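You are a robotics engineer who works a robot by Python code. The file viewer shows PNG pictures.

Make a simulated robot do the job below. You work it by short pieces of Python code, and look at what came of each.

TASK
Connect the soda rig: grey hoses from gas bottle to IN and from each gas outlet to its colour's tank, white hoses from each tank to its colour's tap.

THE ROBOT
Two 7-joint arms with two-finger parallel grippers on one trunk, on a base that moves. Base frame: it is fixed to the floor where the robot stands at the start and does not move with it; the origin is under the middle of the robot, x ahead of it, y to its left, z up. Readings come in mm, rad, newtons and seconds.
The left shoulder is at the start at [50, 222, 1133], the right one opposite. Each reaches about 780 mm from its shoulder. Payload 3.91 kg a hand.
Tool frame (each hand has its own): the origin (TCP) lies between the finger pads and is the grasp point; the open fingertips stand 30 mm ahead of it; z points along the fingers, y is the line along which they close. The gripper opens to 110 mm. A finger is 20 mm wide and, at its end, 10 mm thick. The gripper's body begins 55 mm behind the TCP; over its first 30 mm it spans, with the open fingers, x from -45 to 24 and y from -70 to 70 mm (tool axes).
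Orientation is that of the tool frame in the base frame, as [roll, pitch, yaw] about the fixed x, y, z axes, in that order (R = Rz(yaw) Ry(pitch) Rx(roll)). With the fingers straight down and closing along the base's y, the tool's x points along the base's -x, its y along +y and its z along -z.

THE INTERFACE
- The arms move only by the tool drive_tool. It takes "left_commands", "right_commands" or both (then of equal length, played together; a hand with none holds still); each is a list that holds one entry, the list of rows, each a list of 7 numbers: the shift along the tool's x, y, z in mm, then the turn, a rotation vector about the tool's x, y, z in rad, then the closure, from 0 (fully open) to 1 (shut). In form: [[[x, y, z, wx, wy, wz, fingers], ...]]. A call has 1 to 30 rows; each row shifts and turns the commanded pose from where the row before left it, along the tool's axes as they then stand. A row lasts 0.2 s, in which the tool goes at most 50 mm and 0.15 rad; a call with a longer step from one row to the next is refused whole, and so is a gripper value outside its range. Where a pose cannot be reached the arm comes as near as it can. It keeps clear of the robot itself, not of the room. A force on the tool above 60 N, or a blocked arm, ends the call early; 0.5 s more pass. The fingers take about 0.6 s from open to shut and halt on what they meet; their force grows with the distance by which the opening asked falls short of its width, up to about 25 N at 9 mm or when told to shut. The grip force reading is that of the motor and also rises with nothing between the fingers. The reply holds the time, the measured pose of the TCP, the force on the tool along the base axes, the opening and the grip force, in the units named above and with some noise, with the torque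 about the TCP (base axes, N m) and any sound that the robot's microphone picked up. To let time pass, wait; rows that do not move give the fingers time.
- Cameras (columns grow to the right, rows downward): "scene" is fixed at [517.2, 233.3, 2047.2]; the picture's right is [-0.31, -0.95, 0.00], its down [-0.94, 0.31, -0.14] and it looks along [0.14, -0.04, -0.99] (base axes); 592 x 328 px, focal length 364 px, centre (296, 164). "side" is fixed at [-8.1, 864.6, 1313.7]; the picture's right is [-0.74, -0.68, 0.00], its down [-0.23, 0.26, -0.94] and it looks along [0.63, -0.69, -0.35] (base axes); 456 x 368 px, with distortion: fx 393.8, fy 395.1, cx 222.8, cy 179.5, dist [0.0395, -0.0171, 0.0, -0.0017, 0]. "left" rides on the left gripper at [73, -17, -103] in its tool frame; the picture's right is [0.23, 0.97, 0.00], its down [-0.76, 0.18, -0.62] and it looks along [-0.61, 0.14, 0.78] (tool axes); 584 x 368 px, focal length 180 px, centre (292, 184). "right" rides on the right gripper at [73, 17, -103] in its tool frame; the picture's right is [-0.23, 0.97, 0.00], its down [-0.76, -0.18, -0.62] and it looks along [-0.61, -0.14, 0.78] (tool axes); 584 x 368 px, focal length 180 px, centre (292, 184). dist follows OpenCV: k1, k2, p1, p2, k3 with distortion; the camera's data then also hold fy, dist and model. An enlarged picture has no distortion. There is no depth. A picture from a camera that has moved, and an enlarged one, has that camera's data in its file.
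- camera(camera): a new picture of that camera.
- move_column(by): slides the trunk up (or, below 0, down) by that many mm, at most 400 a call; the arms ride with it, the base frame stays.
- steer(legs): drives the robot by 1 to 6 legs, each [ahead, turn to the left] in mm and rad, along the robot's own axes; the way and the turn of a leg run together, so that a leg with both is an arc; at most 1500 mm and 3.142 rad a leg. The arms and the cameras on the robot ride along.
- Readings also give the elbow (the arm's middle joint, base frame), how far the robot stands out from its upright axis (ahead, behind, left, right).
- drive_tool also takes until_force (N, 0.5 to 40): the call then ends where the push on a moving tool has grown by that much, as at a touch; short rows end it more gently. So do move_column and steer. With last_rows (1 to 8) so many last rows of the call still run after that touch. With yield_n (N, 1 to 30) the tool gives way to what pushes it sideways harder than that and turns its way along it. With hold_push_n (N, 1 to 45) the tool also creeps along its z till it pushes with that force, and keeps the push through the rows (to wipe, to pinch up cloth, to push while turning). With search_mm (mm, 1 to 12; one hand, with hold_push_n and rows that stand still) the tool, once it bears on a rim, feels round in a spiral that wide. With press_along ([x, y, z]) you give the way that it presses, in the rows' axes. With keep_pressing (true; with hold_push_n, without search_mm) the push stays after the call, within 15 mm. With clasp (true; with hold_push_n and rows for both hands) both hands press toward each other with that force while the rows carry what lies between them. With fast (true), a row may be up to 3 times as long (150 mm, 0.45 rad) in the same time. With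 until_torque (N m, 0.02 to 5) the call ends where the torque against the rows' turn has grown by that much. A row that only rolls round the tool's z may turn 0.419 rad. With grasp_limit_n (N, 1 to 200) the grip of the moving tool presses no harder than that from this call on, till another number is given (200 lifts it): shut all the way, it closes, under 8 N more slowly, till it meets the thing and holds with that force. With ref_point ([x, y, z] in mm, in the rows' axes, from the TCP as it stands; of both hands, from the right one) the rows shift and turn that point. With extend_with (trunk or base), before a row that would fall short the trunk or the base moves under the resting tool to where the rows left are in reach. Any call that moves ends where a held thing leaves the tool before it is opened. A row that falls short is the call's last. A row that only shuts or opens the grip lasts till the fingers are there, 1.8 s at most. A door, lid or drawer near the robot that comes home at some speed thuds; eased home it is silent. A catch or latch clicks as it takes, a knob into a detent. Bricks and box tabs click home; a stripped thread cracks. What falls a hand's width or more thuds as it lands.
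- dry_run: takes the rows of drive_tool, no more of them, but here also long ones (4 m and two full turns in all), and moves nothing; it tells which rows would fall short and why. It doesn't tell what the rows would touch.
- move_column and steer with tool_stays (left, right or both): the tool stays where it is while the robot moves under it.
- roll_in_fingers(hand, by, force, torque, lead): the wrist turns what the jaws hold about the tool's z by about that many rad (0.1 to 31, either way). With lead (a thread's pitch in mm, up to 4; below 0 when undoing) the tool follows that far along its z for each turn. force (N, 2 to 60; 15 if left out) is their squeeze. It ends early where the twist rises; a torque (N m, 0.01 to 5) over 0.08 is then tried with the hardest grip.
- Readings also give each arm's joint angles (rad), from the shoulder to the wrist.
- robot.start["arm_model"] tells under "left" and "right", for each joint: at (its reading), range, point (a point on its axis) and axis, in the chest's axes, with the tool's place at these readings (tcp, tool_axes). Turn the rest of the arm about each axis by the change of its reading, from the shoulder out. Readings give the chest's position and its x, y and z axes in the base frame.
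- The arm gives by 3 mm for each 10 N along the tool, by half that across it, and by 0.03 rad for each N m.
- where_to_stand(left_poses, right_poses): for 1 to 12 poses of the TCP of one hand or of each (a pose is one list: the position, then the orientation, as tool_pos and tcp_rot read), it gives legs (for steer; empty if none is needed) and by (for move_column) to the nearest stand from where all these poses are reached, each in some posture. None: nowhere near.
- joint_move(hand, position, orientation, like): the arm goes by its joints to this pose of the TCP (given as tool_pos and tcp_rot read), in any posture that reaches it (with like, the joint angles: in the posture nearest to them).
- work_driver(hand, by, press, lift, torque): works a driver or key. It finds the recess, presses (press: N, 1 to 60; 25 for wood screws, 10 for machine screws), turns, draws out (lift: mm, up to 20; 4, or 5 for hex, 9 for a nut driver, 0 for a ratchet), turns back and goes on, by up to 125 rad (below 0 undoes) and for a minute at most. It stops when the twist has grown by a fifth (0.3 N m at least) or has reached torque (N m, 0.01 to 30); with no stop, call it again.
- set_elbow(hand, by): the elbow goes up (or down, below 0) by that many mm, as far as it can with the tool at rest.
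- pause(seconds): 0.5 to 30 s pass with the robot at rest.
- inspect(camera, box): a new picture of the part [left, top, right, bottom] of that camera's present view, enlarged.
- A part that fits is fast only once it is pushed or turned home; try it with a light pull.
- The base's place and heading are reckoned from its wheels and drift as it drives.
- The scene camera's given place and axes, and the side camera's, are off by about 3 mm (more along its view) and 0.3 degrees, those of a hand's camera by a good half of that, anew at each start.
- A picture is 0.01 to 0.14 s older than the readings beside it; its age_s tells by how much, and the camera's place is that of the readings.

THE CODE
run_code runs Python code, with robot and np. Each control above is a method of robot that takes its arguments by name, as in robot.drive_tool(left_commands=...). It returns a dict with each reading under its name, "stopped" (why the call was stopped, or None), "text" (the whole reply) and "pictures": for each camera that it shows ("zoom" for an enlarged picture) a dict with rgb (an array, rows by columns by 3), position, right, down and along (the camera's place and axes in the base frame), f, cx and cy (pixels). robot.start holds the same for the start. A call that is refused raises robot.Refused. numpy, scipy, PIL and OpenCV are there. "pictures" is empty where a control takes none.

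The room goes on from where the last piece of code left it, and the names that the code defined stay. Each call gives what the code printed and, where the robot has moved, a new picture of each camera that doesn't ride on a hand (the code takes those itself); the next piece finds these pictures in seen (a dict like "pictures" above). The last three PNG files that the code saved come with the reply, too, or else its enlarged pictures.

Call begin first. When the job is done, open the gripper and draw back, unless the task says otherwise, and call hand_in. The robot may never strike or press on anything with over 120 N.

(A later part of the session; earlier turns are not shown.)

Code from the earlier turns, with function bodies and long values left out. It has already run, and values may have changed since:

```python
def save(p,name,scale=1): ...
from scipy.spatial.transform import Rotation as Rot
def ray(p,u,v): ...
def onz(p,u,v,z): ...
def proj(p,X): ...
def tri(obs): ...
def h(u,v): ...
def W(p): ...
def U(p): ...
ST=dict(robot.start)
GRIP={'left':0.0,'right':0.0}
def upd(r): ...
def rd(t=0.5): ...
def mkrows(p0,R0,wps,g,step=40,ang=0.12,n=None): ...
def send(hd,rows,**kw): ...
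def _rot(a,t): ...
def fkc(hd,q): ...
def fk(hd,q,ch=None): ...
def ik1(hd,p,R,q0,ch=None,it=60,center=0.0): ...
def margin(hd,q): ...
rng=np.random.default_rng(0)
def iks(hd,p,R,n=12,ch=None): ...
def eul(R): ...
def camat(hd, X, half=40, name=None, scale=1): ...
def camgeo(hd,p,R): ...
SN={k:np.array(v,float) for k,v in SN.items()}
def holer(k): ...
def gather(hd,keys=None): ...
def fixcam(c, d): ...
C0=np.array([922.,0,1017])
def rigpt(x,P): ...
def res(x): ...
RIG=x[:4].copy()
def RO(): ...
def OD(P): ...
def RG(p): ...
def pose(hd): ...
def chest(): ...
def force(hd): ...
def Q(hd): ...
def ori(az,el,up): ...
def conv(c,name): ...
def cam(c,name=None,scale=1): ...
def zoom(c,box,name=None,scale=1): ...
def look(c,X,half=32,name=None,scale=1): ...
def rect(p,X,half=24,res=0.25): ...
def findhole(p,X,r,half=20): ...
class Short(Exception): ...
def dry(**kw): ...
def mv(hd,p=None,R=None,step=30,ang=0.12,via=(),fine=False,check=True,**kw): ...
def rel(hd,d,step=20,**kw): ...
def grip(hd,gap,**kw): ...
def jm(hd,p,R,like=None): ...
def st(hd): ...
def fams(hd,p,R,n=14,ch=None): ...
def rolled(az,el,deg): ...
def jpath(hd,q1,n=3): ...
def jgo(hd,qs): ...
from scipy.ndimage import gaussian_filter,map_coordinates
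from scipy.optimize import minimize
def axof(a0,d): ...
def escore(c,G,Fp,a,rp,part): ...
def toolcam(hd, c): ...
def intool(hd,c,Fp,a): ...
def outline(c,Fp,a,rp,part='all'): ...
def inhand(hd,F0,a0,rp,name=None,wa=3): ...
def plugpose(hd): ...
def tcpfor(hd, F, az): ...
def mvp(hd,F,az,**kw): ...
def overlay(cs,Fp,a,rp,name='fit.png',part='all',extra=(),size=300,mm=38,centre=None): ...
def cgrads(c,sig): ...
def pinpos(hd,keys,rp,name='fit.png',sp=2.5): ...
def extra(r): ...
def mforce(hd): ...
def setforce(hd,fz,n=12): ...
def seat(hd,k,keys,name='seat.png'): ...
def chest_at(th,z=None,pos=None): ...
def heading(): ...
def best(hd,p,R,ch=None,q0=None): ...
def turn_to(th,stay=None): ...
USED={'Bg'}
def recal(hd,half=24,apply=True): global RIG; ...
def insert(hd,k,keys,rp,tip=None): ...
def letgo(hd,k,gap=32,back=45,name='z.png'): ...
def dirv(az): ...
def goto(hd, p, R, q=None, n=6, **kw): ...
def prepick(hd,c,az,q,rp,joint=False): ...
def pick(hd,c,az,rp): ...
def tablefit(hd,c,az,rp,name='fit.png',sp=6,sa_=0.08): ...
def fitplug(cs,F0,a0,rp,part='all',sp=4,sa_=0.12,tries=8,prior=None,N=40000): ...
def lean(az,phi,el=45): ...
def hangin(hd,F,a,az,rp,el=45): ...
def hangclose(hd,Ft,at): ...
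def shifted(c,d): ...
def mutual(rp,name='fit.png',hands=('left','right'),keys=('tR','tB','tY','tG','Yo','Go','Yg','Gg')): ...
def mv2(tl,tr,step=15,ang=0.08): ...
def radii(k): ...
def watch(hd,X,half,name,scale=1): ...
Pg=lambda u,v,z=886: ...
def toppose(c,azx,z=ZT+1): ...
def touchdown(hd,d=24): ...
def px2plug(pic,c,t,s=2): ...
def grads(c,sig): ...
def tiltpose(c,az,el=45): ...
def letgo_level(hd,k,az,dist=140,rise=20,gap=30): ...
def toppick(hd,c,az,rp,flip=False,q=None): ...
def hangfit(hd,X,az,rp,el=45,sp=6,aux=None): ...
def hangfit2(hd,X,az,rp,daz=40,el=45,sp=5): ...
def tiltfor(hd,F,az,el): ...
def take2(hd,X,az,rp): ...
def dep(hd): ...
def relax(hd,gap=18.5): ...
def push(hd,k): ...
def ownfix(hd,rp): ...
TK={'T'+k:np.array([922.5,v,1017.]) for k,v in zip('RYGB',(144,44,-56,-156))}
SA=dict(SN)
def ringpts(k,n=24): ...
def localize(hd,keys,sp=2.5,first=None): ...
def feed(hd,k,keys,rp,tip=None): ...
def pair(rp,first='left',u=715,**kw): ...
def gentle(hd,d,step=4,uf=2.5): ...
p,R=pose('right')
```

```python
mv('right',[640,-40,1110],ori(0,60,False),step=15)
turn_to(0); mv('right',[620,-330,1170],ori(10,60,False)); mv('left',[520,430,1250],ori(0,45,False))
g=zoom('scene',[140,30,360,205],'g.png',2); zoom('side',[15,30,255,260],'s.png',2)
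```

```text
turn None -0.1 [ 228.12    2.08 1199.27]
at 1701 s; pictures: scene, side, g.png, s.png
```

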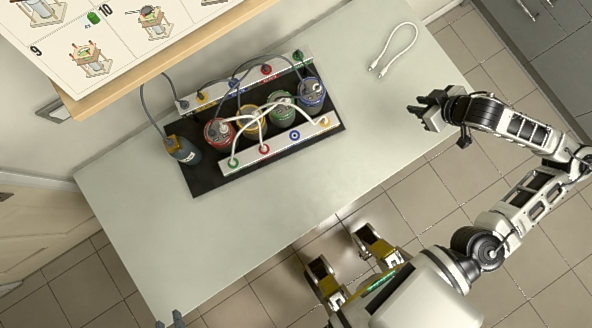

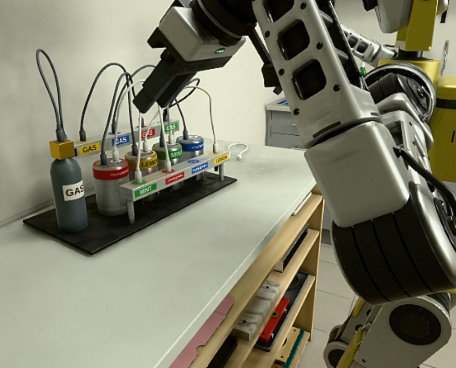

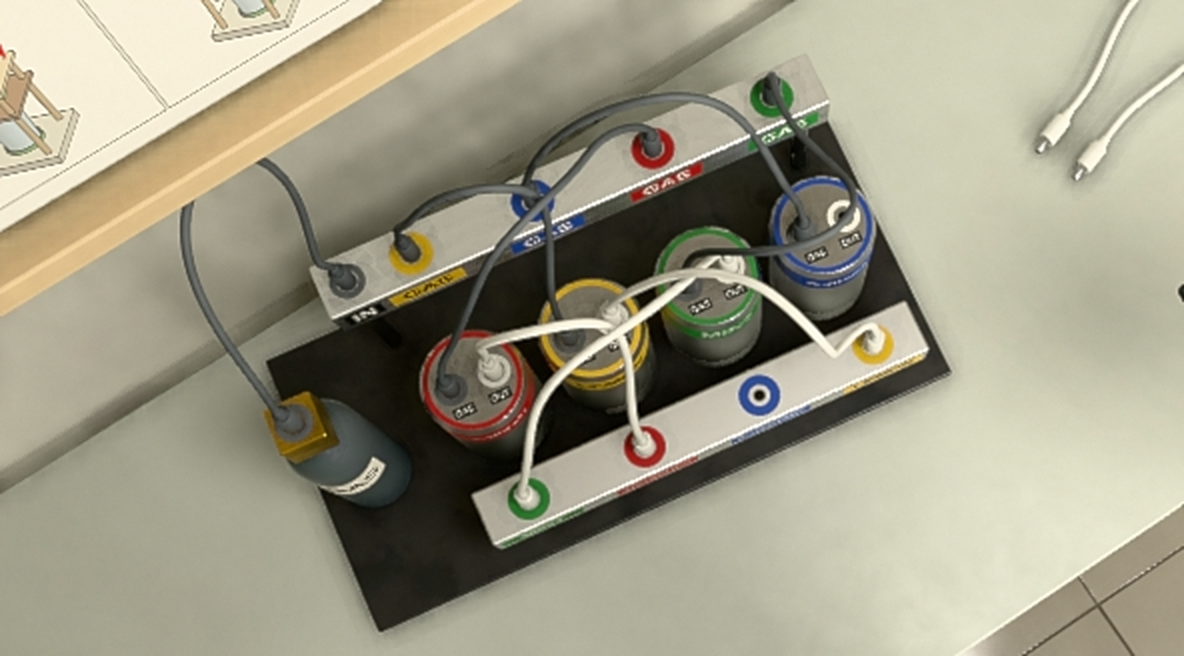

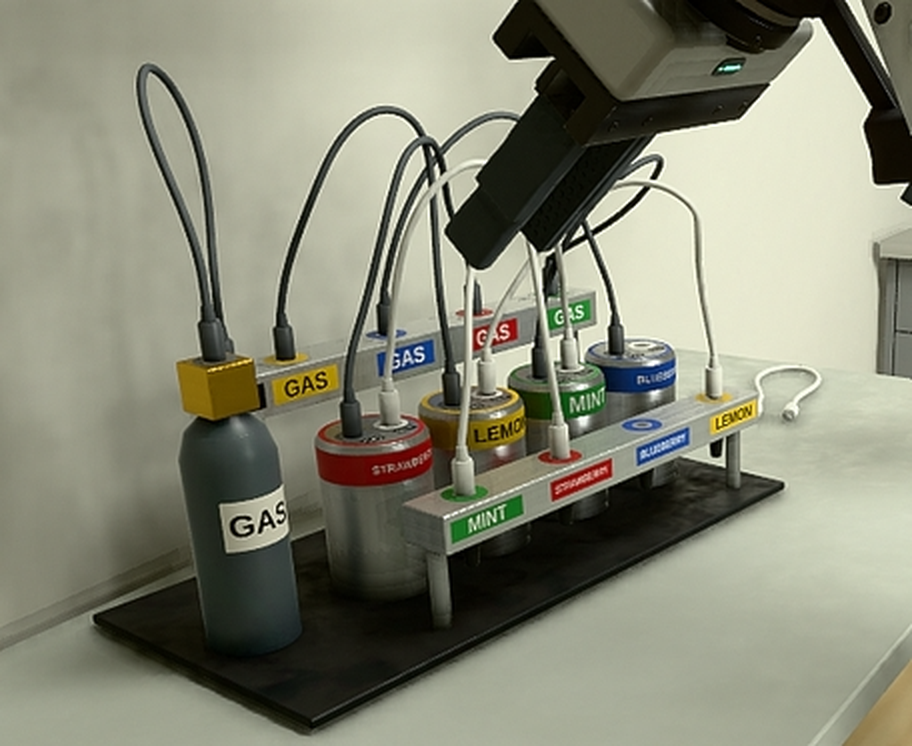

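```python
def fitrigid(pairs):
    A_=np.array([a[:2] for a,b in pairs]); B_=np.array([b[:2] for a,b in pairs]); ca,cb=A_.mean(0),B_.mean(0); H=(A_-ca).T@(B_-cb)
    th=np.arctan2(H[0,1]-H[1,0],H[0,0]+H[1,1]); M=np.array([[np.cos(th),-np.sin(th)],[np.sin(th),np.cos(th)]]); t=cb-M@ca
    return M,t,np.degrees(th),np.abs(A_@M.T+t-B_).max()
L_={'tB':(759,395),'tG':(529,498),'tY':(873,345),'tR':(644,446),'gG':(771,96),'gY':(410,253),'gR':(652,149),'bottle':(293,422)}
M,t,th,e=fitrigid([(SN[k],onz(g,*h(*uv),SN[k][2])) for k,uv in L_.items()]); print(th,e)
cor={nm:onz(g,*h(*uv),888) for nm,uv in dict(FL=(380,630),FR=(950,372),BL=(267,360)).items()}
for nm,P_ in cor.items(): o=M.T@(P_[:2]-t); print(nm,P_,'orig',o,'shift',P_[:2]-o)
ctr=M.T@((cor['FR']+cor['BL'])[:2]/2-t); print('centre',ctr,'shift',M@ctr+t-ctr)
s_=zoom('side',[70,215,130,265],'s.png',1)
```

```text
-9.096887582797793 0.9860182822673096
FL [793.12 321.45 888.  ] orig [794.74 312.09] shift [-1.61  9.37]
FR [ 708.61 -208.8   888.  ] orig [ 795.12 -224.85] shift [-86.51  16.06]
BL [1048.72  280.93  888.  ] orig [1053.52  312.48] shift [ -4.81 -31.55]
centre [924.32  43.81] shift [-45.66  -7.75]
at 1701 s; pictures: s.png
```

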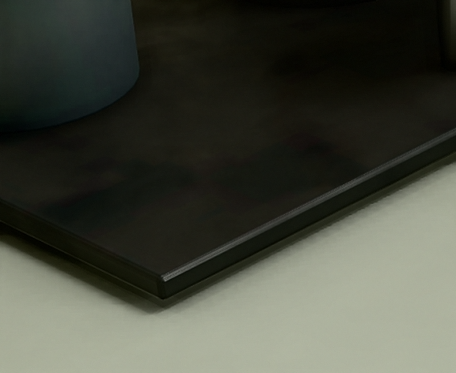

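```python
def rigfit():
    # pose of the rig in the scene camera's frame, from its coloured rings
    global M,t
    cs={k:look('scene',np.r_[M@SN[k][:2]+t,SN[k][2]],27) for k in('tG','tR','tB','tY','gG','gY','gR')}
    def mk(sig):
        G={k:cgrads(c,sig) for k,c in cs.items()}
        def f(x,each=False):
            Mx=Rot.from_euler('z',x[2]/200).as_matrix()[:2,:2]@M; tx=M@C0[:2]+t+x[:2]-Mx@C0[:2]; s=[]
            for k,c in cs.items():
                P,Tn=ringpts(k); P=P[48:].copy(); Tn=Tn[48:].copy(); P[:,:2]=P[:,:2]@Mx.T+tx; Tn[:,:2]=Tn[:,:2]@Mx.T
                uv=proj(c,P); tt=proj(c,P+0.3*Tn)-uv; tt/=np.linalg.norm(tt,axis=1)[:,None]; co=uv[:,::-1].T
                gx=np.array([map_coordinates(a,co,order=1) for a in G[k][0]]); gy=np.array([map_coordinates(a,co,order=1) for a in G[k][1]])
                s.append(np.tanh((np.sqrt(((gx*tt[:,1]-gy*tt[:,0])**2).mean(0))-np.sqrt(((gx*tt[:,0]+gy*tt[:,1])**2).mean(0)))/0.6).mean())
            return (Mx,tx,np.array(s)) if each else -np.mean(s)
        return f
    nm=lambda f,x,d: minimize(f,x,method='Nelder-Mead',options=dict(initial_simplex=x+np.vstack([np.zeros(3),np.eye(3)*d]),maxfev=150))
    f=mk(3.5); X=np.vstack([np.zeros(3),rng.normal(size=(500,3))*5]); s=[f(x) for x in X]
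    r=sorted([nm(f,X[i],1.5) for i in np.argsort(s)[:4]],key=lambda r:r.fun)[0]; f=mk(1.0); r=nm(f,r.x,0.5); M,t,s=f(r.x,True)
    print('rig: turn %.2f'%np.degrees(np.arctan2(M[1,0],M[0,0])),'centre shift',M@ctr+t-ctr,s)
rigfit()
P0=np.array([805,-120.]); Pn=M@P0+t; print(Pn)
grip('right',0); Rp=ori(-5,45,False); tipoff=Rp@[-10,0,30]
mv('right',np.r_[Pn,973]-30*dirv(-5)-tipoff,Rp,via=[(np.r_[Pn,1060]-70*dirv(-5)-tipoff,Rp)],step=15,fine=True); st('right')
r=upd(robot.drive_tool(right_commands=[mkrows(*pose('right'),[(pose('right')[0]+40*dirv(-5),Rp)],1.0,2)],until_force=4)); p,R=pose('right'); print(r['stopped'],p+R@[-10,0,30])
look('right',np.r_[Pn,973],60,'z.png',1);
```

```text
rig: turn -9.12 centre shift [-46.35  -7.87] [0.9  0.94 0.99 0.74 0.83 0.87 0.9 ]
[ 734.18 -106.87]
right [ 673.93 -100.51  986.67] az -4.8 el 45.0 xz -0.71 q [ 1.4   0.62 -1.7   2.19  0.54 -1.57  1.72] gap 0.1 F [ 0.69 -0.51  0.  ]
stopped in row 18 (right hand): the force on the tool changed by as much as was asked; the commanded pose now lies on the row's line, as far along as the tool got [ 734.31 -106.28  971.63]
at 1712 s; pictures: scene, side, z.png
```

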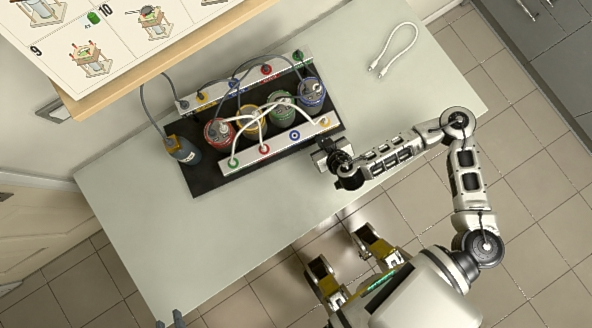

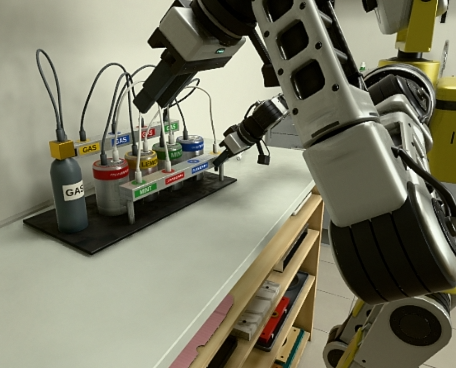

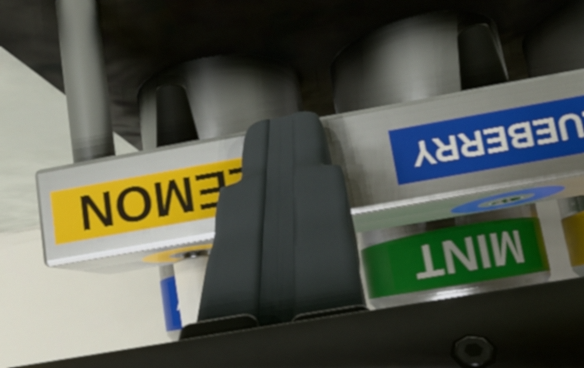

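```python
dpush=np.r_[(P0-Pn)/np.linalg.norm(P0-Pn),0]; print(dpush)
last=Pn.copy()
for i in range(16):
    r=rel('right',dpush*6,step=2); rd(0.5); f=mforce('right'); p,R=pose('right'); tp=p+R@[-10,0,30]; print(i,tp,f,r['stopped'],r.get('heard'))
    if np.linalg.norm(f)>48 or r['stopped'] or abs(tp[2]-972)>7: break
    if np.linalg.norm(tp[:2]-last)>6: rigfit(); last=tp[:2].copy()
    if tp[0]>770: break
```

```text
[ 0.98 -0.18  0.  ]
0 [ 734.44 -105.87  970.92] [-10.85   1.82   0.03] None None
1 [ 734.92 -105.43  970.14] [-22.03   3.58  -0.02] None None
2 [ 734.55 -104.69  969.39] [-32.69   4.44   1.23] None None
3 [ 740.71 -105.39  969.38] [-34.25   5.3    0.3 ] None None
rig: turn -8.52 centre shift [-43.27  -8.58] [0.89 0.94 0.99 0.71 0.83 0.87 0.91]
4 [ 748.26 -107.7   970.46] [-31.74   3.9    0.36] None None
rig: turn -7.49 centre shift [-37.84  -9.62] [0.88 0.94 0.99 0.72 0.81 0.83 0.9 ]
5 [ 754.81 -110.13  970.03] [-32.21   3.44   0.6 ] None None
rig: turn -6.67 centre shift [-33.59 -10.56] [0.89 0.93 0.99 0.72 0.8  0.84 0.91]
6 [ 760.04 -109.71  969.73] [-32.66   3.23   0.02] None None
7 [ 764.62 -110.67  971.38] [-35.12   2.76   0.34] None None
rig: turn -5.36 centre shift [-26.8  -11.39] [0.91 0.85 0.99 0.79 0.78 0.84 0.91]
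8 [ 771.15 -112.41  972.16] [-33.31   2.65   0.06] None None
rig: turn -4.45 centre shift [-22.11 -12.15] [0.9  0.85 0.99 0.84 0.74 0.83 0.91]
at 1726 s; pictures: scene, side, 2422_zoom.png, 2423_zoom.png, 2424_zoom.png
```

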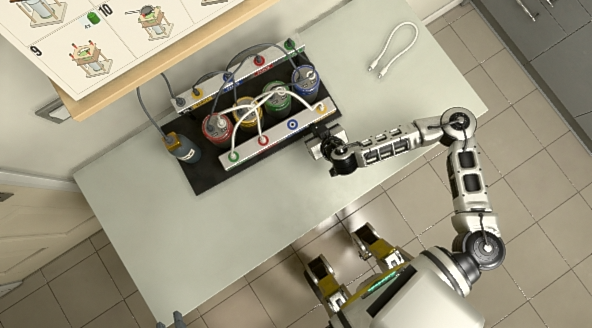

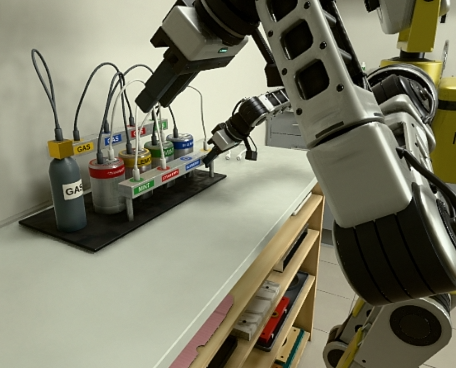

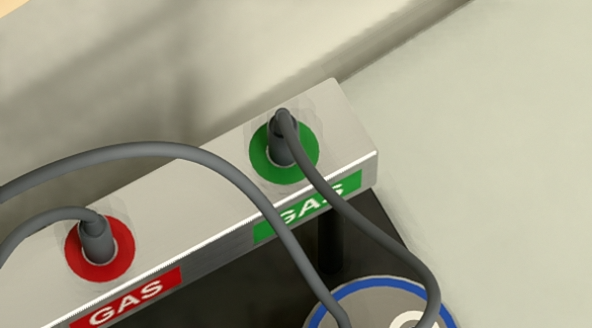

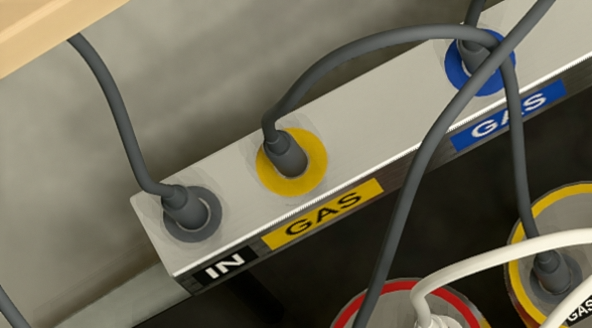

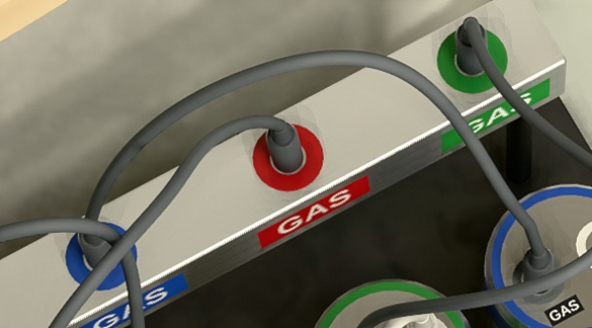

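```python
dpush=dirv(14)
for i in range(12):
    r=rel('right',dpush*5,step=2); rd(0.5); f=mforce('right'); p,R=pose('right'); tp=p+R@[-10,0,30]; print(i,tp,f,r['stopped'],r.get('heard'))
    if np.linalg.norm(f)>48 or r['stopped'] or abs(tp[2]-972)>7: break
    rigfit()
    if np.degrees(np.arctan2(M[1,0],M[0,0]))>-0.5 or (M@ctr+t-ctr)[0]>-2: break
rel('right',[-22,-2,0],step=3); rd(0.5); print(mforce('right')); gentle('right',[-50,0,30]); mv('right',[650,-250,1130],ori(10,55,False),step=15); rigfit()
zoom('scene',[140,20,360,200],'g.png',1);
```

```text
0 [ 776.23 -110.64  970.7 ] [-34.63   1.76   0.36] None None
rig: turn -3.89 centre shift [-19.38 -12.45] [0.91 0.85 0.99 0.85 0.73 0.84 0.92]
1 [ 780.99 -110.34  971.5 ] [-35.05   1.51   0.59] None None
rig: turn -3.26 centre shift [-16.02 -12.71] [0.91 0.84 0.99 0.86 0.73 0.85 0.93]
2 [ 785.69 -109.2   971.11] [-35.92   0.84   0.44] None None
rig: turn -2.73 centre shift [-13.14 -13.05] [0.91 0.85 0.99 0.86 0.74 0.86 0.93]
3 [ 791.74 -108.36  971.73] [-35.19   1.42   0.53] None None
rig: turn -1.92 centre shift [ -8.86 -13.5 ] [0.9  0.85 0.99 0.86 0.74 0.85 0.94]
4 [ 796.5  -106.29  971.73] [-35.33   0.44   0.58] None None
rig: turn -1.44 centre shift [ -6.02 -13.95] [0.91 0.85 0.99 0.84 0.76 0.84 0.94]
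5 [ 800.25 -105.37  973.06] [-35.91   0.28   1.05] None None
rig: turn -0.73 centre shift [ -2.46 -14.12] [0.92 0.86 0.99 0.85 0.71 0.86 0.93]
6 [ 806.51 -105.19  971.9 ] [-36.4   -0.37   1.38] None None
rig: turn -0.09 centre shift [  1.23 -14.38] [0.92 0.87 0.99 0.84 0.69 0.88 0.93]
[0.39 0.06 0.14]
rig: turn -0.13 centre shift [  1.23 -14.45] [0.92 0.87 0.99 0.83 0.71 0.86 0.93]
at 1747 s; pictures: scene, side, g.png
```

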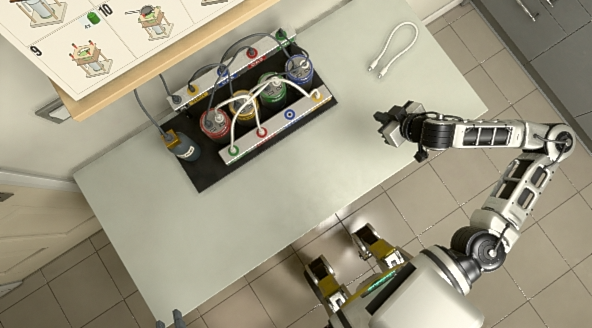

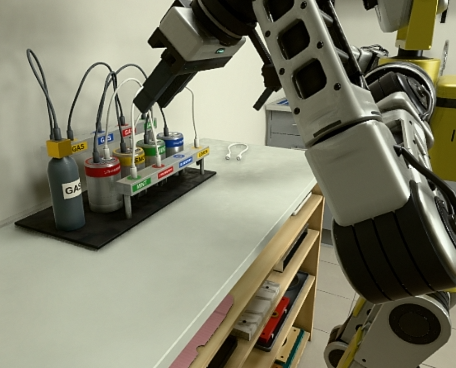

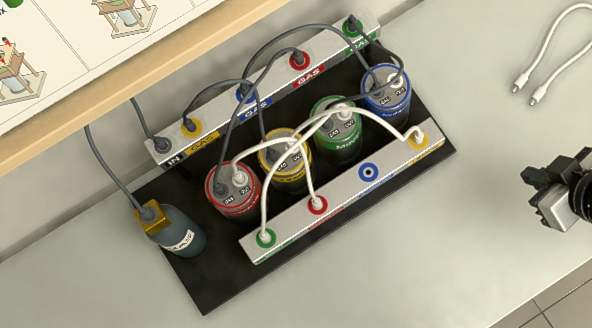

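```python
SN0={k:v.copy() for k,v in SN.items()}; TK0={k:v.copy() for k,v in TK.items()}
def setrig():
    for D,D0 in((SN,SN0),(TK,TK0)):
        for k in D: D[k]=np.r_[M@D0[k][:2]+t,D0[k][2]]; SA[k]=D[k]
setrig()
grip('right',110); mv('right',[700,-200,1100],ori(20,50,False)); d,V=localize('right',['tB','TB','TG','tY','Bo'],4)
RIG[:2]-=(Rot.from_euler('z',RIG[3]).as_matrix()@d)[:2]
mv('right',[660,-280,1130],ori(20,60,False))
g=look('scene',[850,-480,890],36)
F,a,s_=fitplug([g],np.array([796,-414,888.5]),dirv(109),4.0,sp=[3,3,0.3],sa_=0.05,prior=lambda F,b:0.1*(F[2]-888.5)**2+10*b[2]**2)
c=F-13*a; az=np.degrees(np.arctan2(a[1],a[0])); print(c,az,s_)
for th in(0,10): print(th,fams('right',*toppose(c,az),n=8,ch=chest_at(th)),fams('right',toppose(c,az)[0]+[0,0,130],toppose(c,az)[1],n=8,ch=chest_at(th)))
```

```text
loc right [-0.74  2.02  0.62] {'tB': 0.91, 'TB': 0.4, 'TG': 0.34, 'tY': 0.49, 'Bo': 0.9}
[ 799.97 -426.11  888.37] 106.5647438493039 0.7533547844557071
0 [[ 1.49  0.65 -1.92  0.6  -1.27  1.3  -1.94]
 [ 1.16  0.59 -0.78  0.6   0.94 -1.58  1.15]] [[ 1.64  0.72 -1.6   0.7  -1.55  1.62 -1.88]
 [ 1.51  0.7  -1.21  0.7   1.29 -1.73  1.24]
 [ 1.42  0.1   0.96  0.7  -0.98 -1.84  0.61]]
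10 [[ 1.27  1.04 -1.41  0.93 -1.63  1.4  -1.81]
 [ 1.27  0.14  1.42  0.93 -1.22 -1.54  0.41]
 [ 1.55  0.17  1.95  0.93  1.35  1.26 -2.75]] [[ 1.45  1.07 -1.23  0.99  1.39 -1.74  1.35]
 [ 1.38  0.17  1.1   0.99 -1.12 -1.87  0.4 ]]
at 1750 s; pictures: scene, side, 2513_zoom.png, 2514_zoom.png, 2517_zoom.png
```

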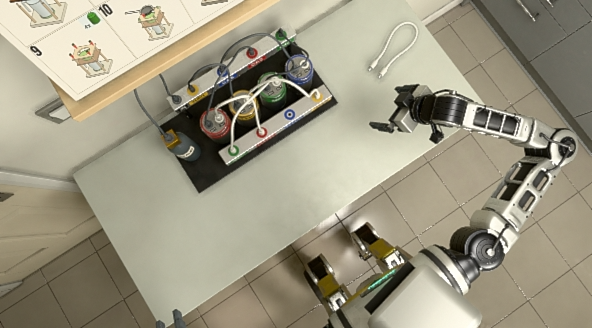

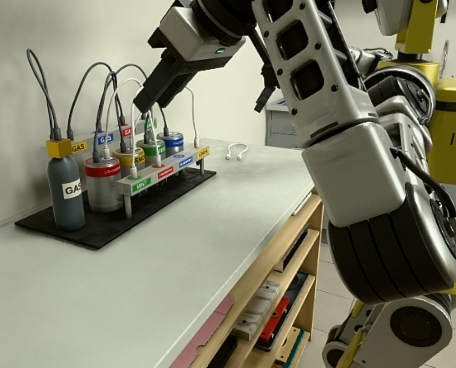

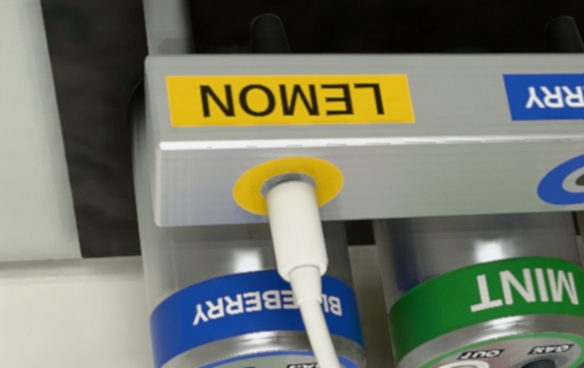

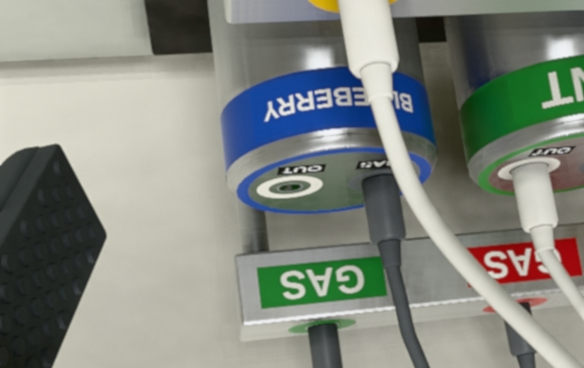

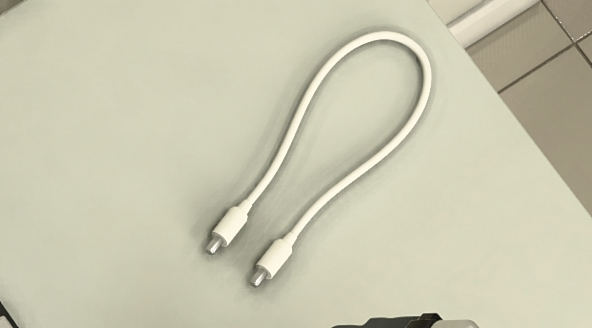

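```python
r=rd(0.5)
for hd in ('left','right'):
    print(hd, st(hd))
print(c,az,RIG)
print({k:np.round(v,1) for k,v in SN.items()})
print(USED)
```

```text
left [ 519.    430.98 1250.27] az -0.2 el 44.9 xz -0.71 q [ 2.48  1.85 -1.46  2.22  1.69 -1.77  0.38] gap 30.5 F [0.37 0.21 0.  ]
left None
right [ 659.48 -279.12 1129.07] az 19.5 el 60.1 xz -0.50 q [ 1.65  1.32 -1.31  2.12  1.52 -1.38  0.48] gap 109.7 F [-0.25 -0.87 -0.1 ]
right None
[ 799.97 -426.11  888.37] 106.5647438493039 [-7.8  -0.98 -0.67  0.  ]
{'bottle': array([ 924.2,  249.5, 1097. ]), 'IN': array([1021.6,  181.3, 1057. ]), 'gY': array([1021.4,  129.3, 1057. ]), 'gB': array([1021.2,   29.3, 1057. ]), 'gR': array([1021. ,  -70.7, 1057. ]), 'gG': array([1020.8, -170.7, 1057. ]), 'Rg': array([ 924. ,  147.5, 1017. ]), 'Ro': array([ 923.9,  111.5, 1017. ]), 'Yg': array([ 923.8,   47.5, 1017. ]), 'Yo': array([ 923.7,   11.5, 1017. ]), 'Gg': array([ 923.5,  -52.5, 1017. ]), 'Go': array([ 923.5,  -88.5, 1017. ]), 'Bg': array([ 923.3, -152.4, 1017. ]), 'Bo': array([ 923.2, -188.4, 1017. ]), 'tG': array([826.4, 129.8, 987. ]), 'tR': array([826.2,  29.8, 987. ]), 'tB': array([826. , -70.2, 987. ]), 'tY': array([ 825.8, -170.2,  987. ])}
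{'gY', 'gB', 'Gg', 'gG', 'Ro', 'IN', 'Bg', 'gR', 'bottle', 'Yo', 'Go', 'tY', 'Yg', 'tG', 'tR', 'Rg'}
at 1751 s; pictures: scene, side
```

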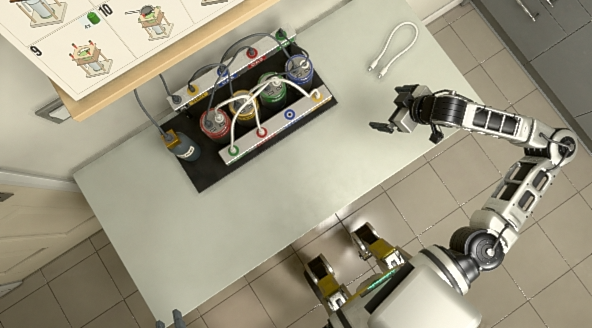

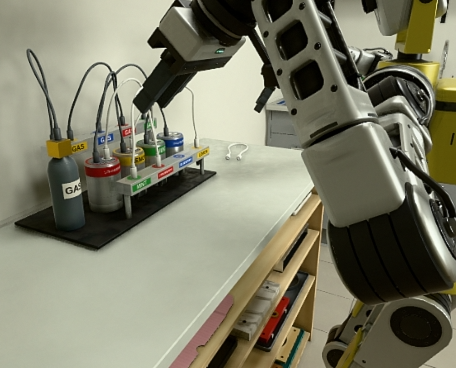

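```python
v=look('scene',[830,-470,885],50,'s.png',1)
p,R=toppose(c,az)
q=best('right',p+[0,0,130],R,q0=np.array([1.16,0.59,-0.78,0.6,0.94,-1.58,1.15])); print(q)
print(best('right',p,R,q0=q), heading(), chest())
for a_ in jpath('right',q,6): 
    f=fk('right',a_); print(np.round(f[0]), np.round(f[1][:,2],2))
```

```text
[ 1.49  0.69 -1.16  0.7   1.25 -1.75  1.24]
[ 1.22  0.62 -1.    0.6   1.12 -1.53  1.18] -0.10328157802755569 (array([ 226.81,    4.27, 1199.27]), array([[ 1.,  0.,  0.],
       [-0.,  1.,  0.],
       [ 0.,  0.,  1.]]))
[ 684. -304. 1115.] [ 0.42  0.09 -0.9 ]
[ 709. -328. 1100.] [ 0.37  0.03 -0.93]
[ 734. -353. 1085.] [ 0.3  -0.03 -0.95]
[ 758. -378. 1070.] [ 0.22 -0.07 -0.97]
[ 782. -403. 1055.] [ 0.12 -0.07 -0.99]
[ 800. -426. 1042.] [ 0. -0. -1.]
at 1751 s; pictures: s.png
```

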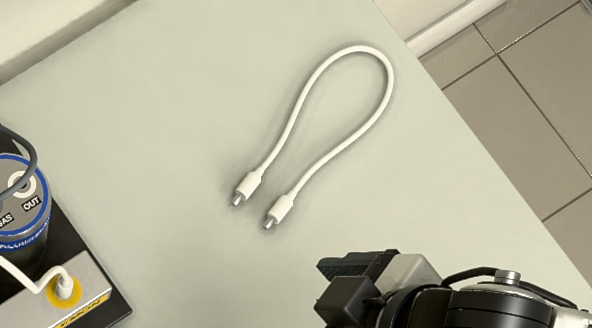

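```python
c,az=toppick('right',c,az,4.0,q=np.array([1.49,0.69,-1.16,0.7,1.25,-1.75,1.24]))
st('right')
rel('right',[0,0,30],step=8); st('right')
cam('right','r.png') if False else None
```

```text
plug [ 801.35 -424.74  888.5 ] az 107.5 az-slope 0.01 0.77
down [ 801.81 -426.87  911.37] True
gap 13.7
right [ 801.84 -426.77  911.47] az -133.1 el 89.8 xz -0.00 q [ 1.35  0.64 -1.45  0.56  1.48 -1.42  1.18] gap 13.7 F [-0.08  0.44 -0.6 ]
right [ 803.42 -425.98  942.07] az -133.1 el 89.8 xz -0.00 q [ 1.4   0.68 -1.44  0.63  1.47 -1.48  1.21] gap 13.7 F [-0.65 -0.44  0.  ]
at 1765 s; pictures: scene, side, fit.png
```

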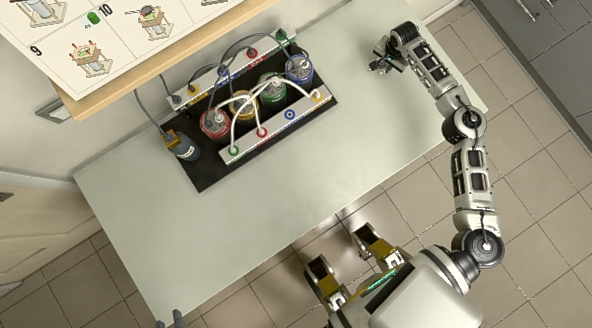

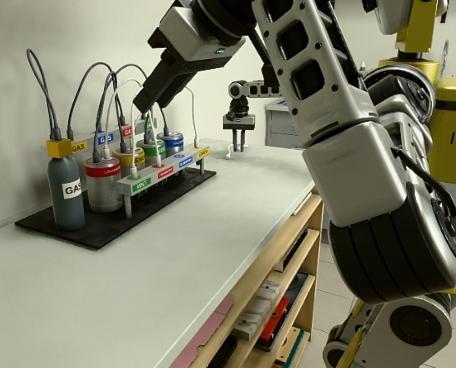

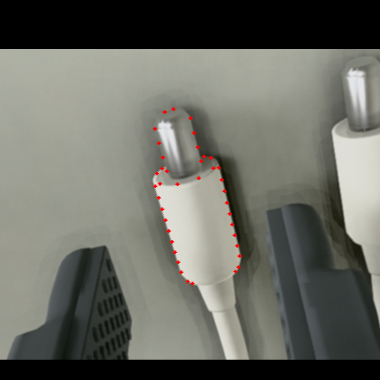

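```python
R=ori(107,90,True)
mv('right',[665,-235,942],R,via=[([720,-370,942],R)],step=10)
mv('right',[665,-235,922],R,step=6); touchdown('right'); grip('right',32); rd(0.5); rel('right',[0,0,25],step=8); rd(0.5)
c,az=tablefit('right',np.array([665,-235,888.5]),107,4.0)
rel('right',[0,0,90]); st('right')
```

```text
down [ 664.84 -235.09  912.77] True
plug [ 669.98 -235.45  888.5 ] az 95.0 az-slope 0.00 0.75
right [ 663.32 -234.97 1027.47] az 16.8 el 89.9 xz 0.00 q [ 1.44  0.93 -1.35  1.84  1.52 -1.7   2.17] gap 31.6 F [-0.88  0.56 -0.1 ]
at 1778 s; pictures: scene, side, fit.png
```

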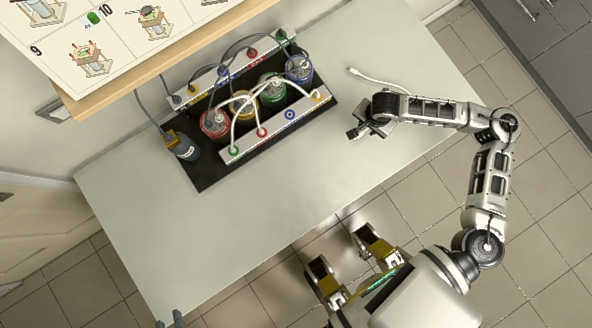

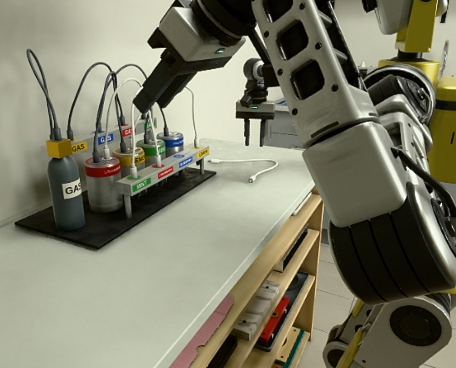

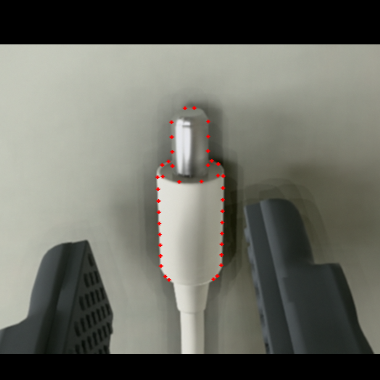

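```python
c,az=prepick('right',c,az,np.array([0.94,0.67,-0.97,1.24,1.84,-1.47,1.66]),4.0)
v=look('scene',[730,-350,885],60,'s.png',1)
```

```text
right [ 669.99 -253.74  943.87] az 94.8 el 44.6 xz 0.71 q [ 1.02  1.09 -1.21  1.49  2.13 -1.26  1.66] gap 35.7 F [-0.66 -0.12  1.2 ]
plug [ 669.   -234.76  888.5 ] az 94.8 az-slope -0.00 0.8
at 1784 s; pictures: scene, side, fit.png, s.png
```

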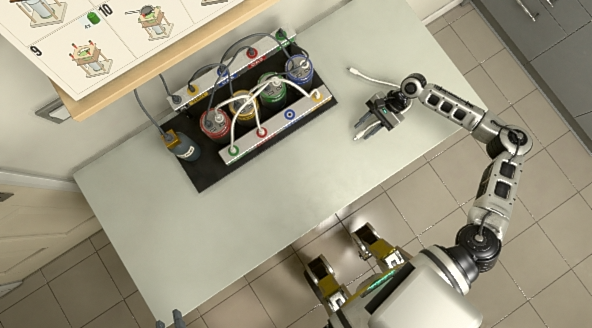

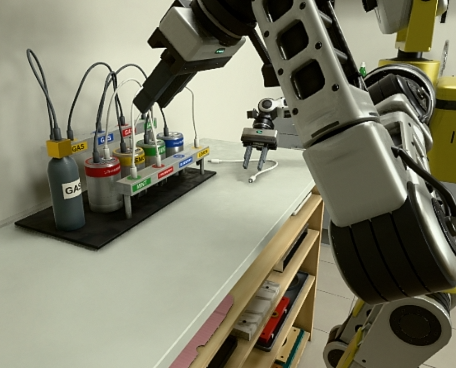

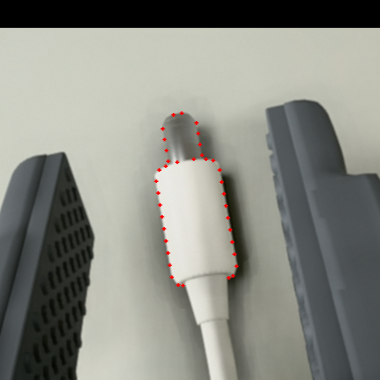

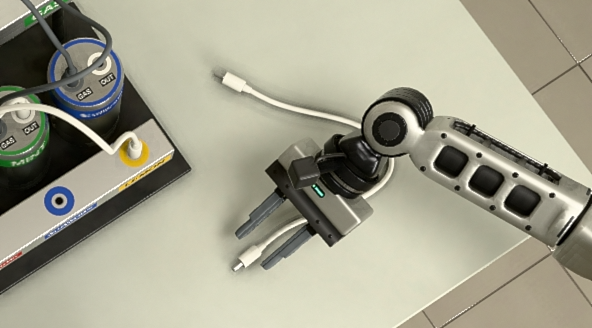

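```python
pick('right',c,az,4.0)
mv('right',[620,-270,1200],ori(105,50,True),via=[([630,-270,1000],ori(95,45,True))],step=12,ang=0.07); rd(1); st('right')
```

```text
plug [ 668.48 -235.3   888.5 ] az 94.8 az-slope 0.01 0.81
corner z 881.0 True
gap 13.7 25.0
right [ 619.26 -268.82 1199.87] az 104.7 el 50.1 xz 0.64 q [ 1.49  1.13 -0.97  1.62  2.26 -1.84  2.07] gap 13.7 F [ 0.04  1.24 -0.8 ]
at 1798 s; pictures: scene, side, f2.png
```

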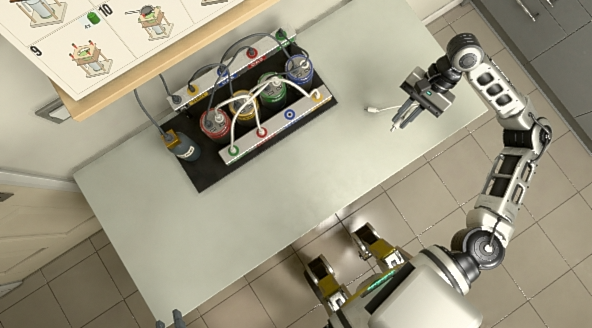

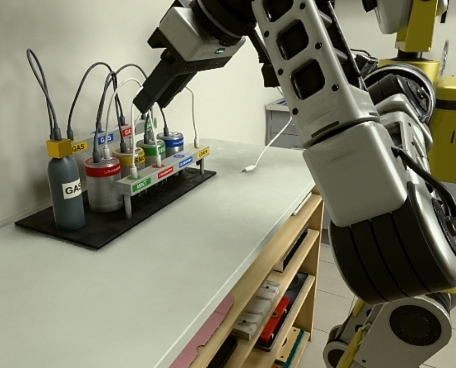

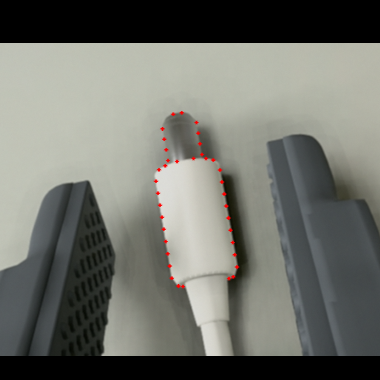

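```python
via=[([610,-200,1270],ori(115,55,True)),([620,-80,1270],ori(130,65,True)),([610,-100,1320],ori(150,85,True)),([610,-110,1330],ori(20,82,False)),([640,-100,1340],ori(55,75,False))]
mv('right',[700,-90,1350],lean(0,55),via=via,step=12,ang=0.07); rd(6); st('right')
```

```text
right [ 698.87  -90.57 1350.57] az -39.1 el 23.9 xz -0.41 q [ 2.55  0.15 -1.94  1.61  1.42 -1.8   0.7 ] gap 13.7 F [ 0.37  0.21 -0.4 ]
at 1820 s; pictures: scene, side
```

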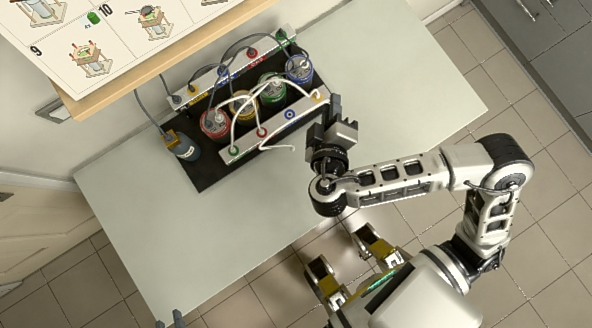

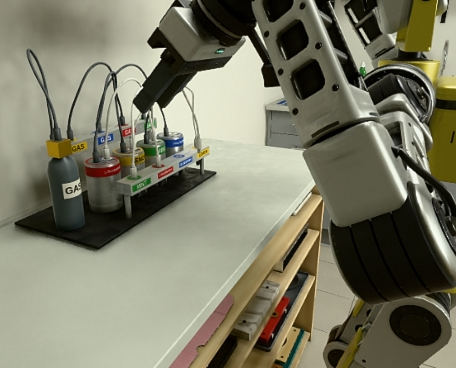

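```python
rd(5)
v1=look('scene',[730,-10,1130],55,'s.png',1); v2=look('side',[730,-10,1130],75,'s2.png',1)
```

```text
at 1825 s; pictures: scene, side, s.png, s2.png
```

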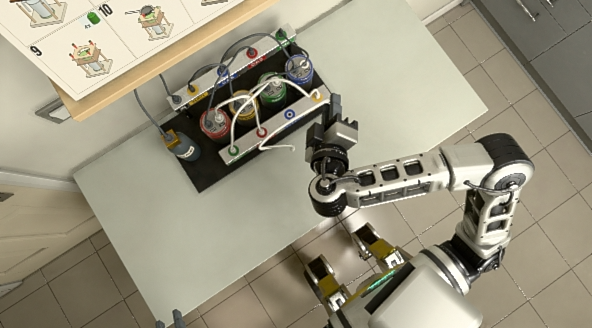

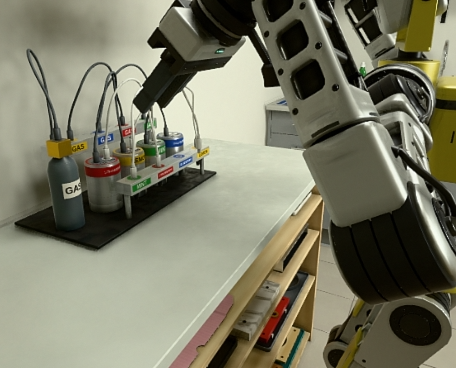

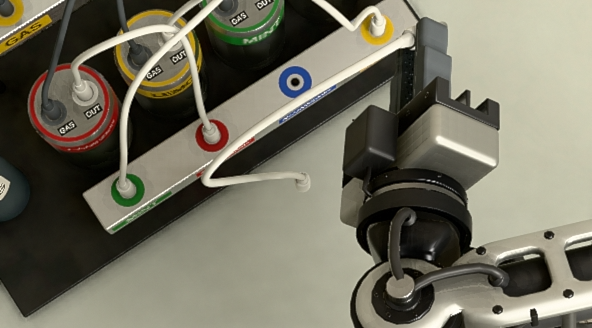

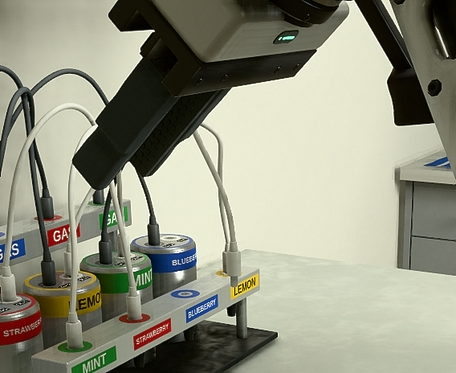

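```python
X,e=tri([(v1,303,182),(v2,233,263)]); print(X,e)
q=best('left',[640,150,1110],ori(-40,45,False)); print(q)
goto('left',[640,170,1110],ori(-40,45,False),q); rd(1); st('left')
v=look('left',X,60,'l.png',1); print(proj(v,X))
```

```text
[ 726.06  -13.85 1048.96] [0.2, 0.2]
[ 1.29  1.14 -1.08  2.35  1.27 -1.12  0.53]
left [ 640.46  171.45 1107.07] az -39.9 el 45.0 xz -0.71 q [ 1.96  1.25 -1.83  2.35  1.36 -0.85  0.52] gap 30.5 F [ 0.49  0.27 -0.2 ]
[289.86 181.88]
at 1829 s; pictures: scene, side, l.png
```

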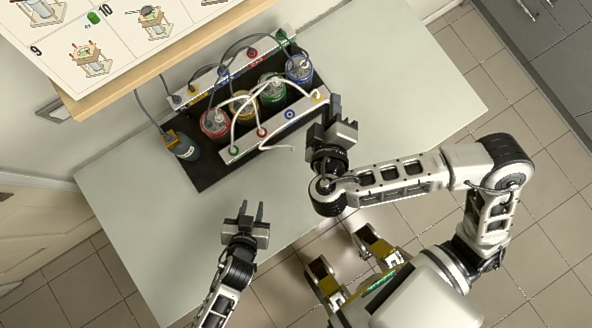

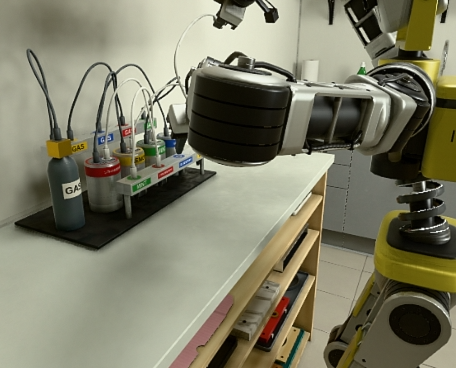

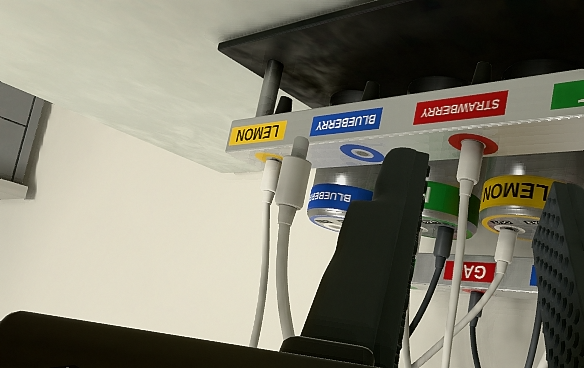

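```python
take2('left',X,-20,4.0); st('left')
```

```text
hang [ 728.81  -13.01 1035.77] [(array([ 724.65,  -13.74, 1037.63]), np.float64(0.76)), (array([ 727.56,  -12.37, 1035.34]), np.float64(0.8))] [0.7, 0.7]
in [-0.97  0.17 -0.17] [17.42 -0.95 32.56] [0.72 0.01 0.69] 0.76 clear 7.1
gap 13.2
left [ 717.14   -7.8  1069.27] az -20.1 el 44.9 xz -0.71 q [ 1.83  0.37 -1.84  1.93  0.93 -1.11  1.46] gap 13.2 F [-0.62  0.39  0.4 ]
at 1843 s; pictures: scene, side, f1.png, f2.png
```

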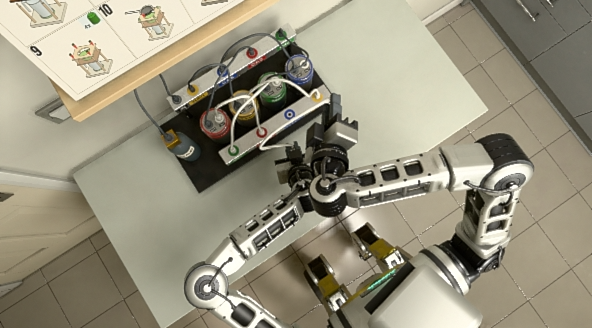

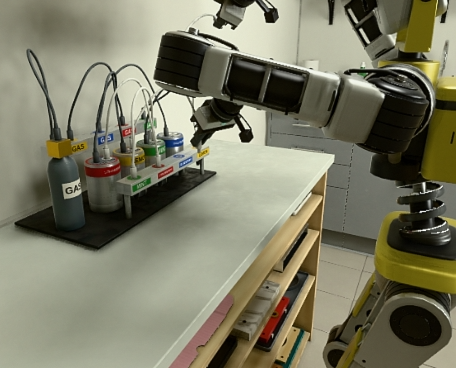

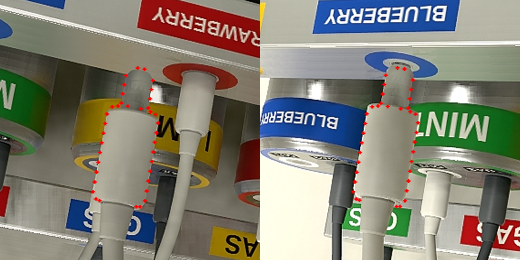

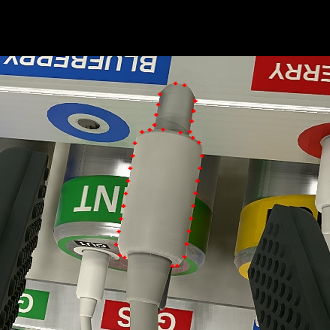

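```python
pair(4.0,keys=('tB','tG','TY','TG','TR','TB')); st('left'); st('right')
```

```text
loc left [-1.04 -0.38  1.66] {'tB': 0.98, 'tG': 0.43, 'TY': 0.4, 'TG': 0.36, 'TR': 0.66, 'TB': 0.63}
loc right [-0.18  0.3   2.09] {'tB': 0.92, 'tG': 0.43, 'TY': 0.01, 'TG': 0.42, 'TR': 0.32, 'TB': 0.53}
left in hand [16.21 -0.39 31.69] [0.72 0.01 0.69] angle 43.7 0.6 0.81 clear 5.7 dis [-0.23 -0.42 -0.38]
right in hand [ 9.35 -0.1  37.09] [0.72 0.03 0.69] angle 43.6 0.81 0.75 clear 4.4 dis [ 0.01 -0.    0.35]
left [ 704.34   86.71 1119.77] az -31.6 el 43.6 xz -0.72 q [ 1.95  0.8  -1.82  2.12  1.15 -0.91  0.99] gap 13.2 F [ 0.58 -0.89 -0.9 ]
right [ 694.96  -90.8  1119.77] az 32.2 el 45.1 xz -0.71 q [ 2.    0.84 -1.87  2.15  1.21 -0.89  0.95] gap 13.7 F [0.44 0.08 1.4 ]
at 1851 s; pictures: scene, side, fit.png
```

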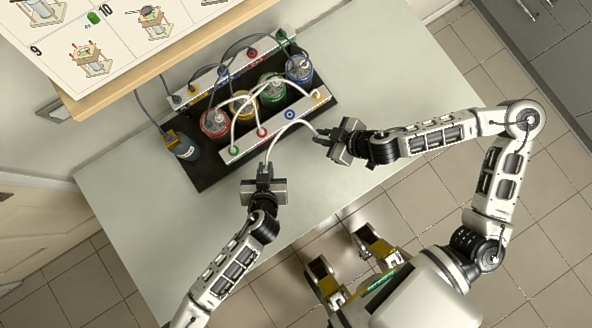

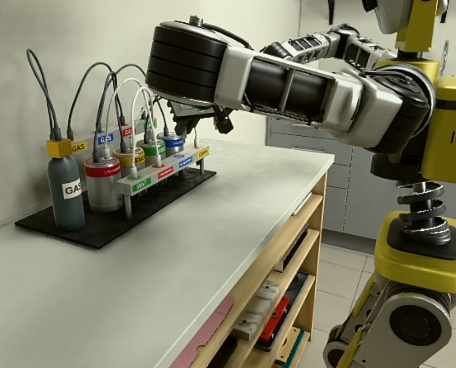

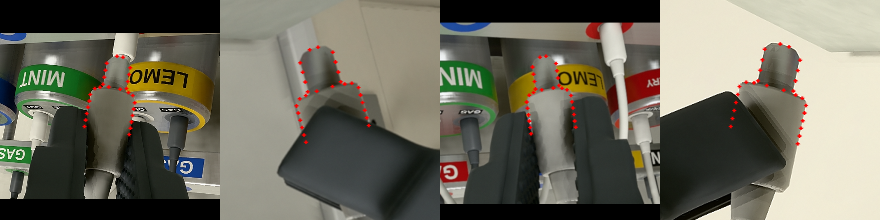

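```python
tl=tcpfor('left',[760,-70,1050],-15); tr=tcpfor('right',[740,-260,1070],25)
mv2(tl,tr); rd(1); st('left'); st('right')
v=look('scene',[850,-130,1080],50,'s.png',1)
```

```text
left [ 748.72  -65.56 1081.97] az -15.5 el 43.8 xz -0.72 q [ 1.82  0.14 -1.8   1.66  0.98 -1.16  1.47] gap 13.2 F [-0.26 -0.55 -0.7 ]
right [ 722.58 -266.98 1100.87] az 23.5 el 44.1 xz -0.72 q [ 2.03  1.29 -1.98  2.05  1.37 -0.8   0.42] gap 13.7 F [-0.28 -0.23 -0.8 ]
at 1855 s; pictures: scene, side, s.png
```

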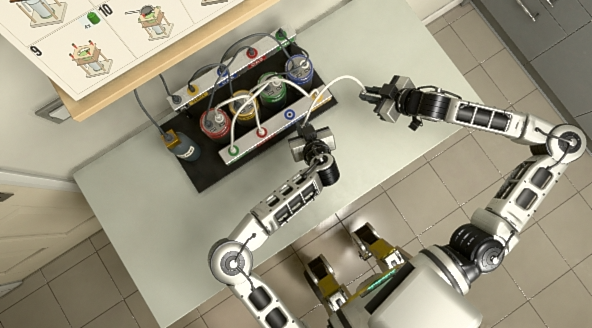

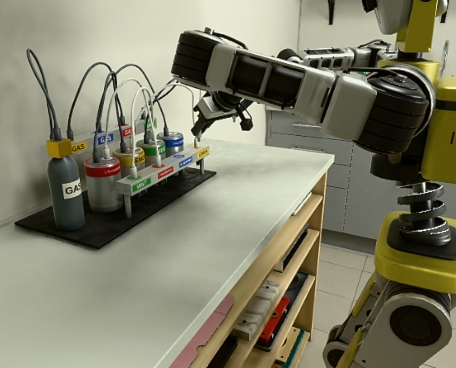

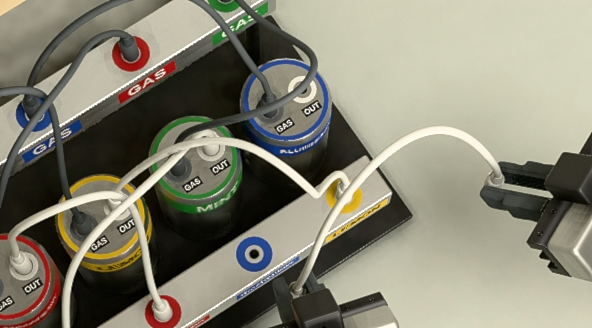

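```python
mvp('left',SN['tB']+[0,0,13.3+25],-12,step=8); rd(1); st('left')
keys=['TG','TB','TY']
tip,a=pinpos('left',['tB']+keys,4.0,'fit.png',sp=3)
```

```text
left [ 814.44  -68.21 1058.27] az -12.3 el 43.8 xz -0.72 q [ 1.73  0.06 -1.83  1.35  0.99 -1.05  1.34] gap 13.2 F [-0.01  0.32 -0.5 ]
loc left [-2.01  0.47  1.16] {'tB': 0.94, 'TG': 0.11, 'TB': 0.66, 'TY': 0.7}
tip-socket [-0.93 -1.38 26.22] axis [-0.  0. -1.]
at 1859 s; pictures: scene, side, fit.png
```

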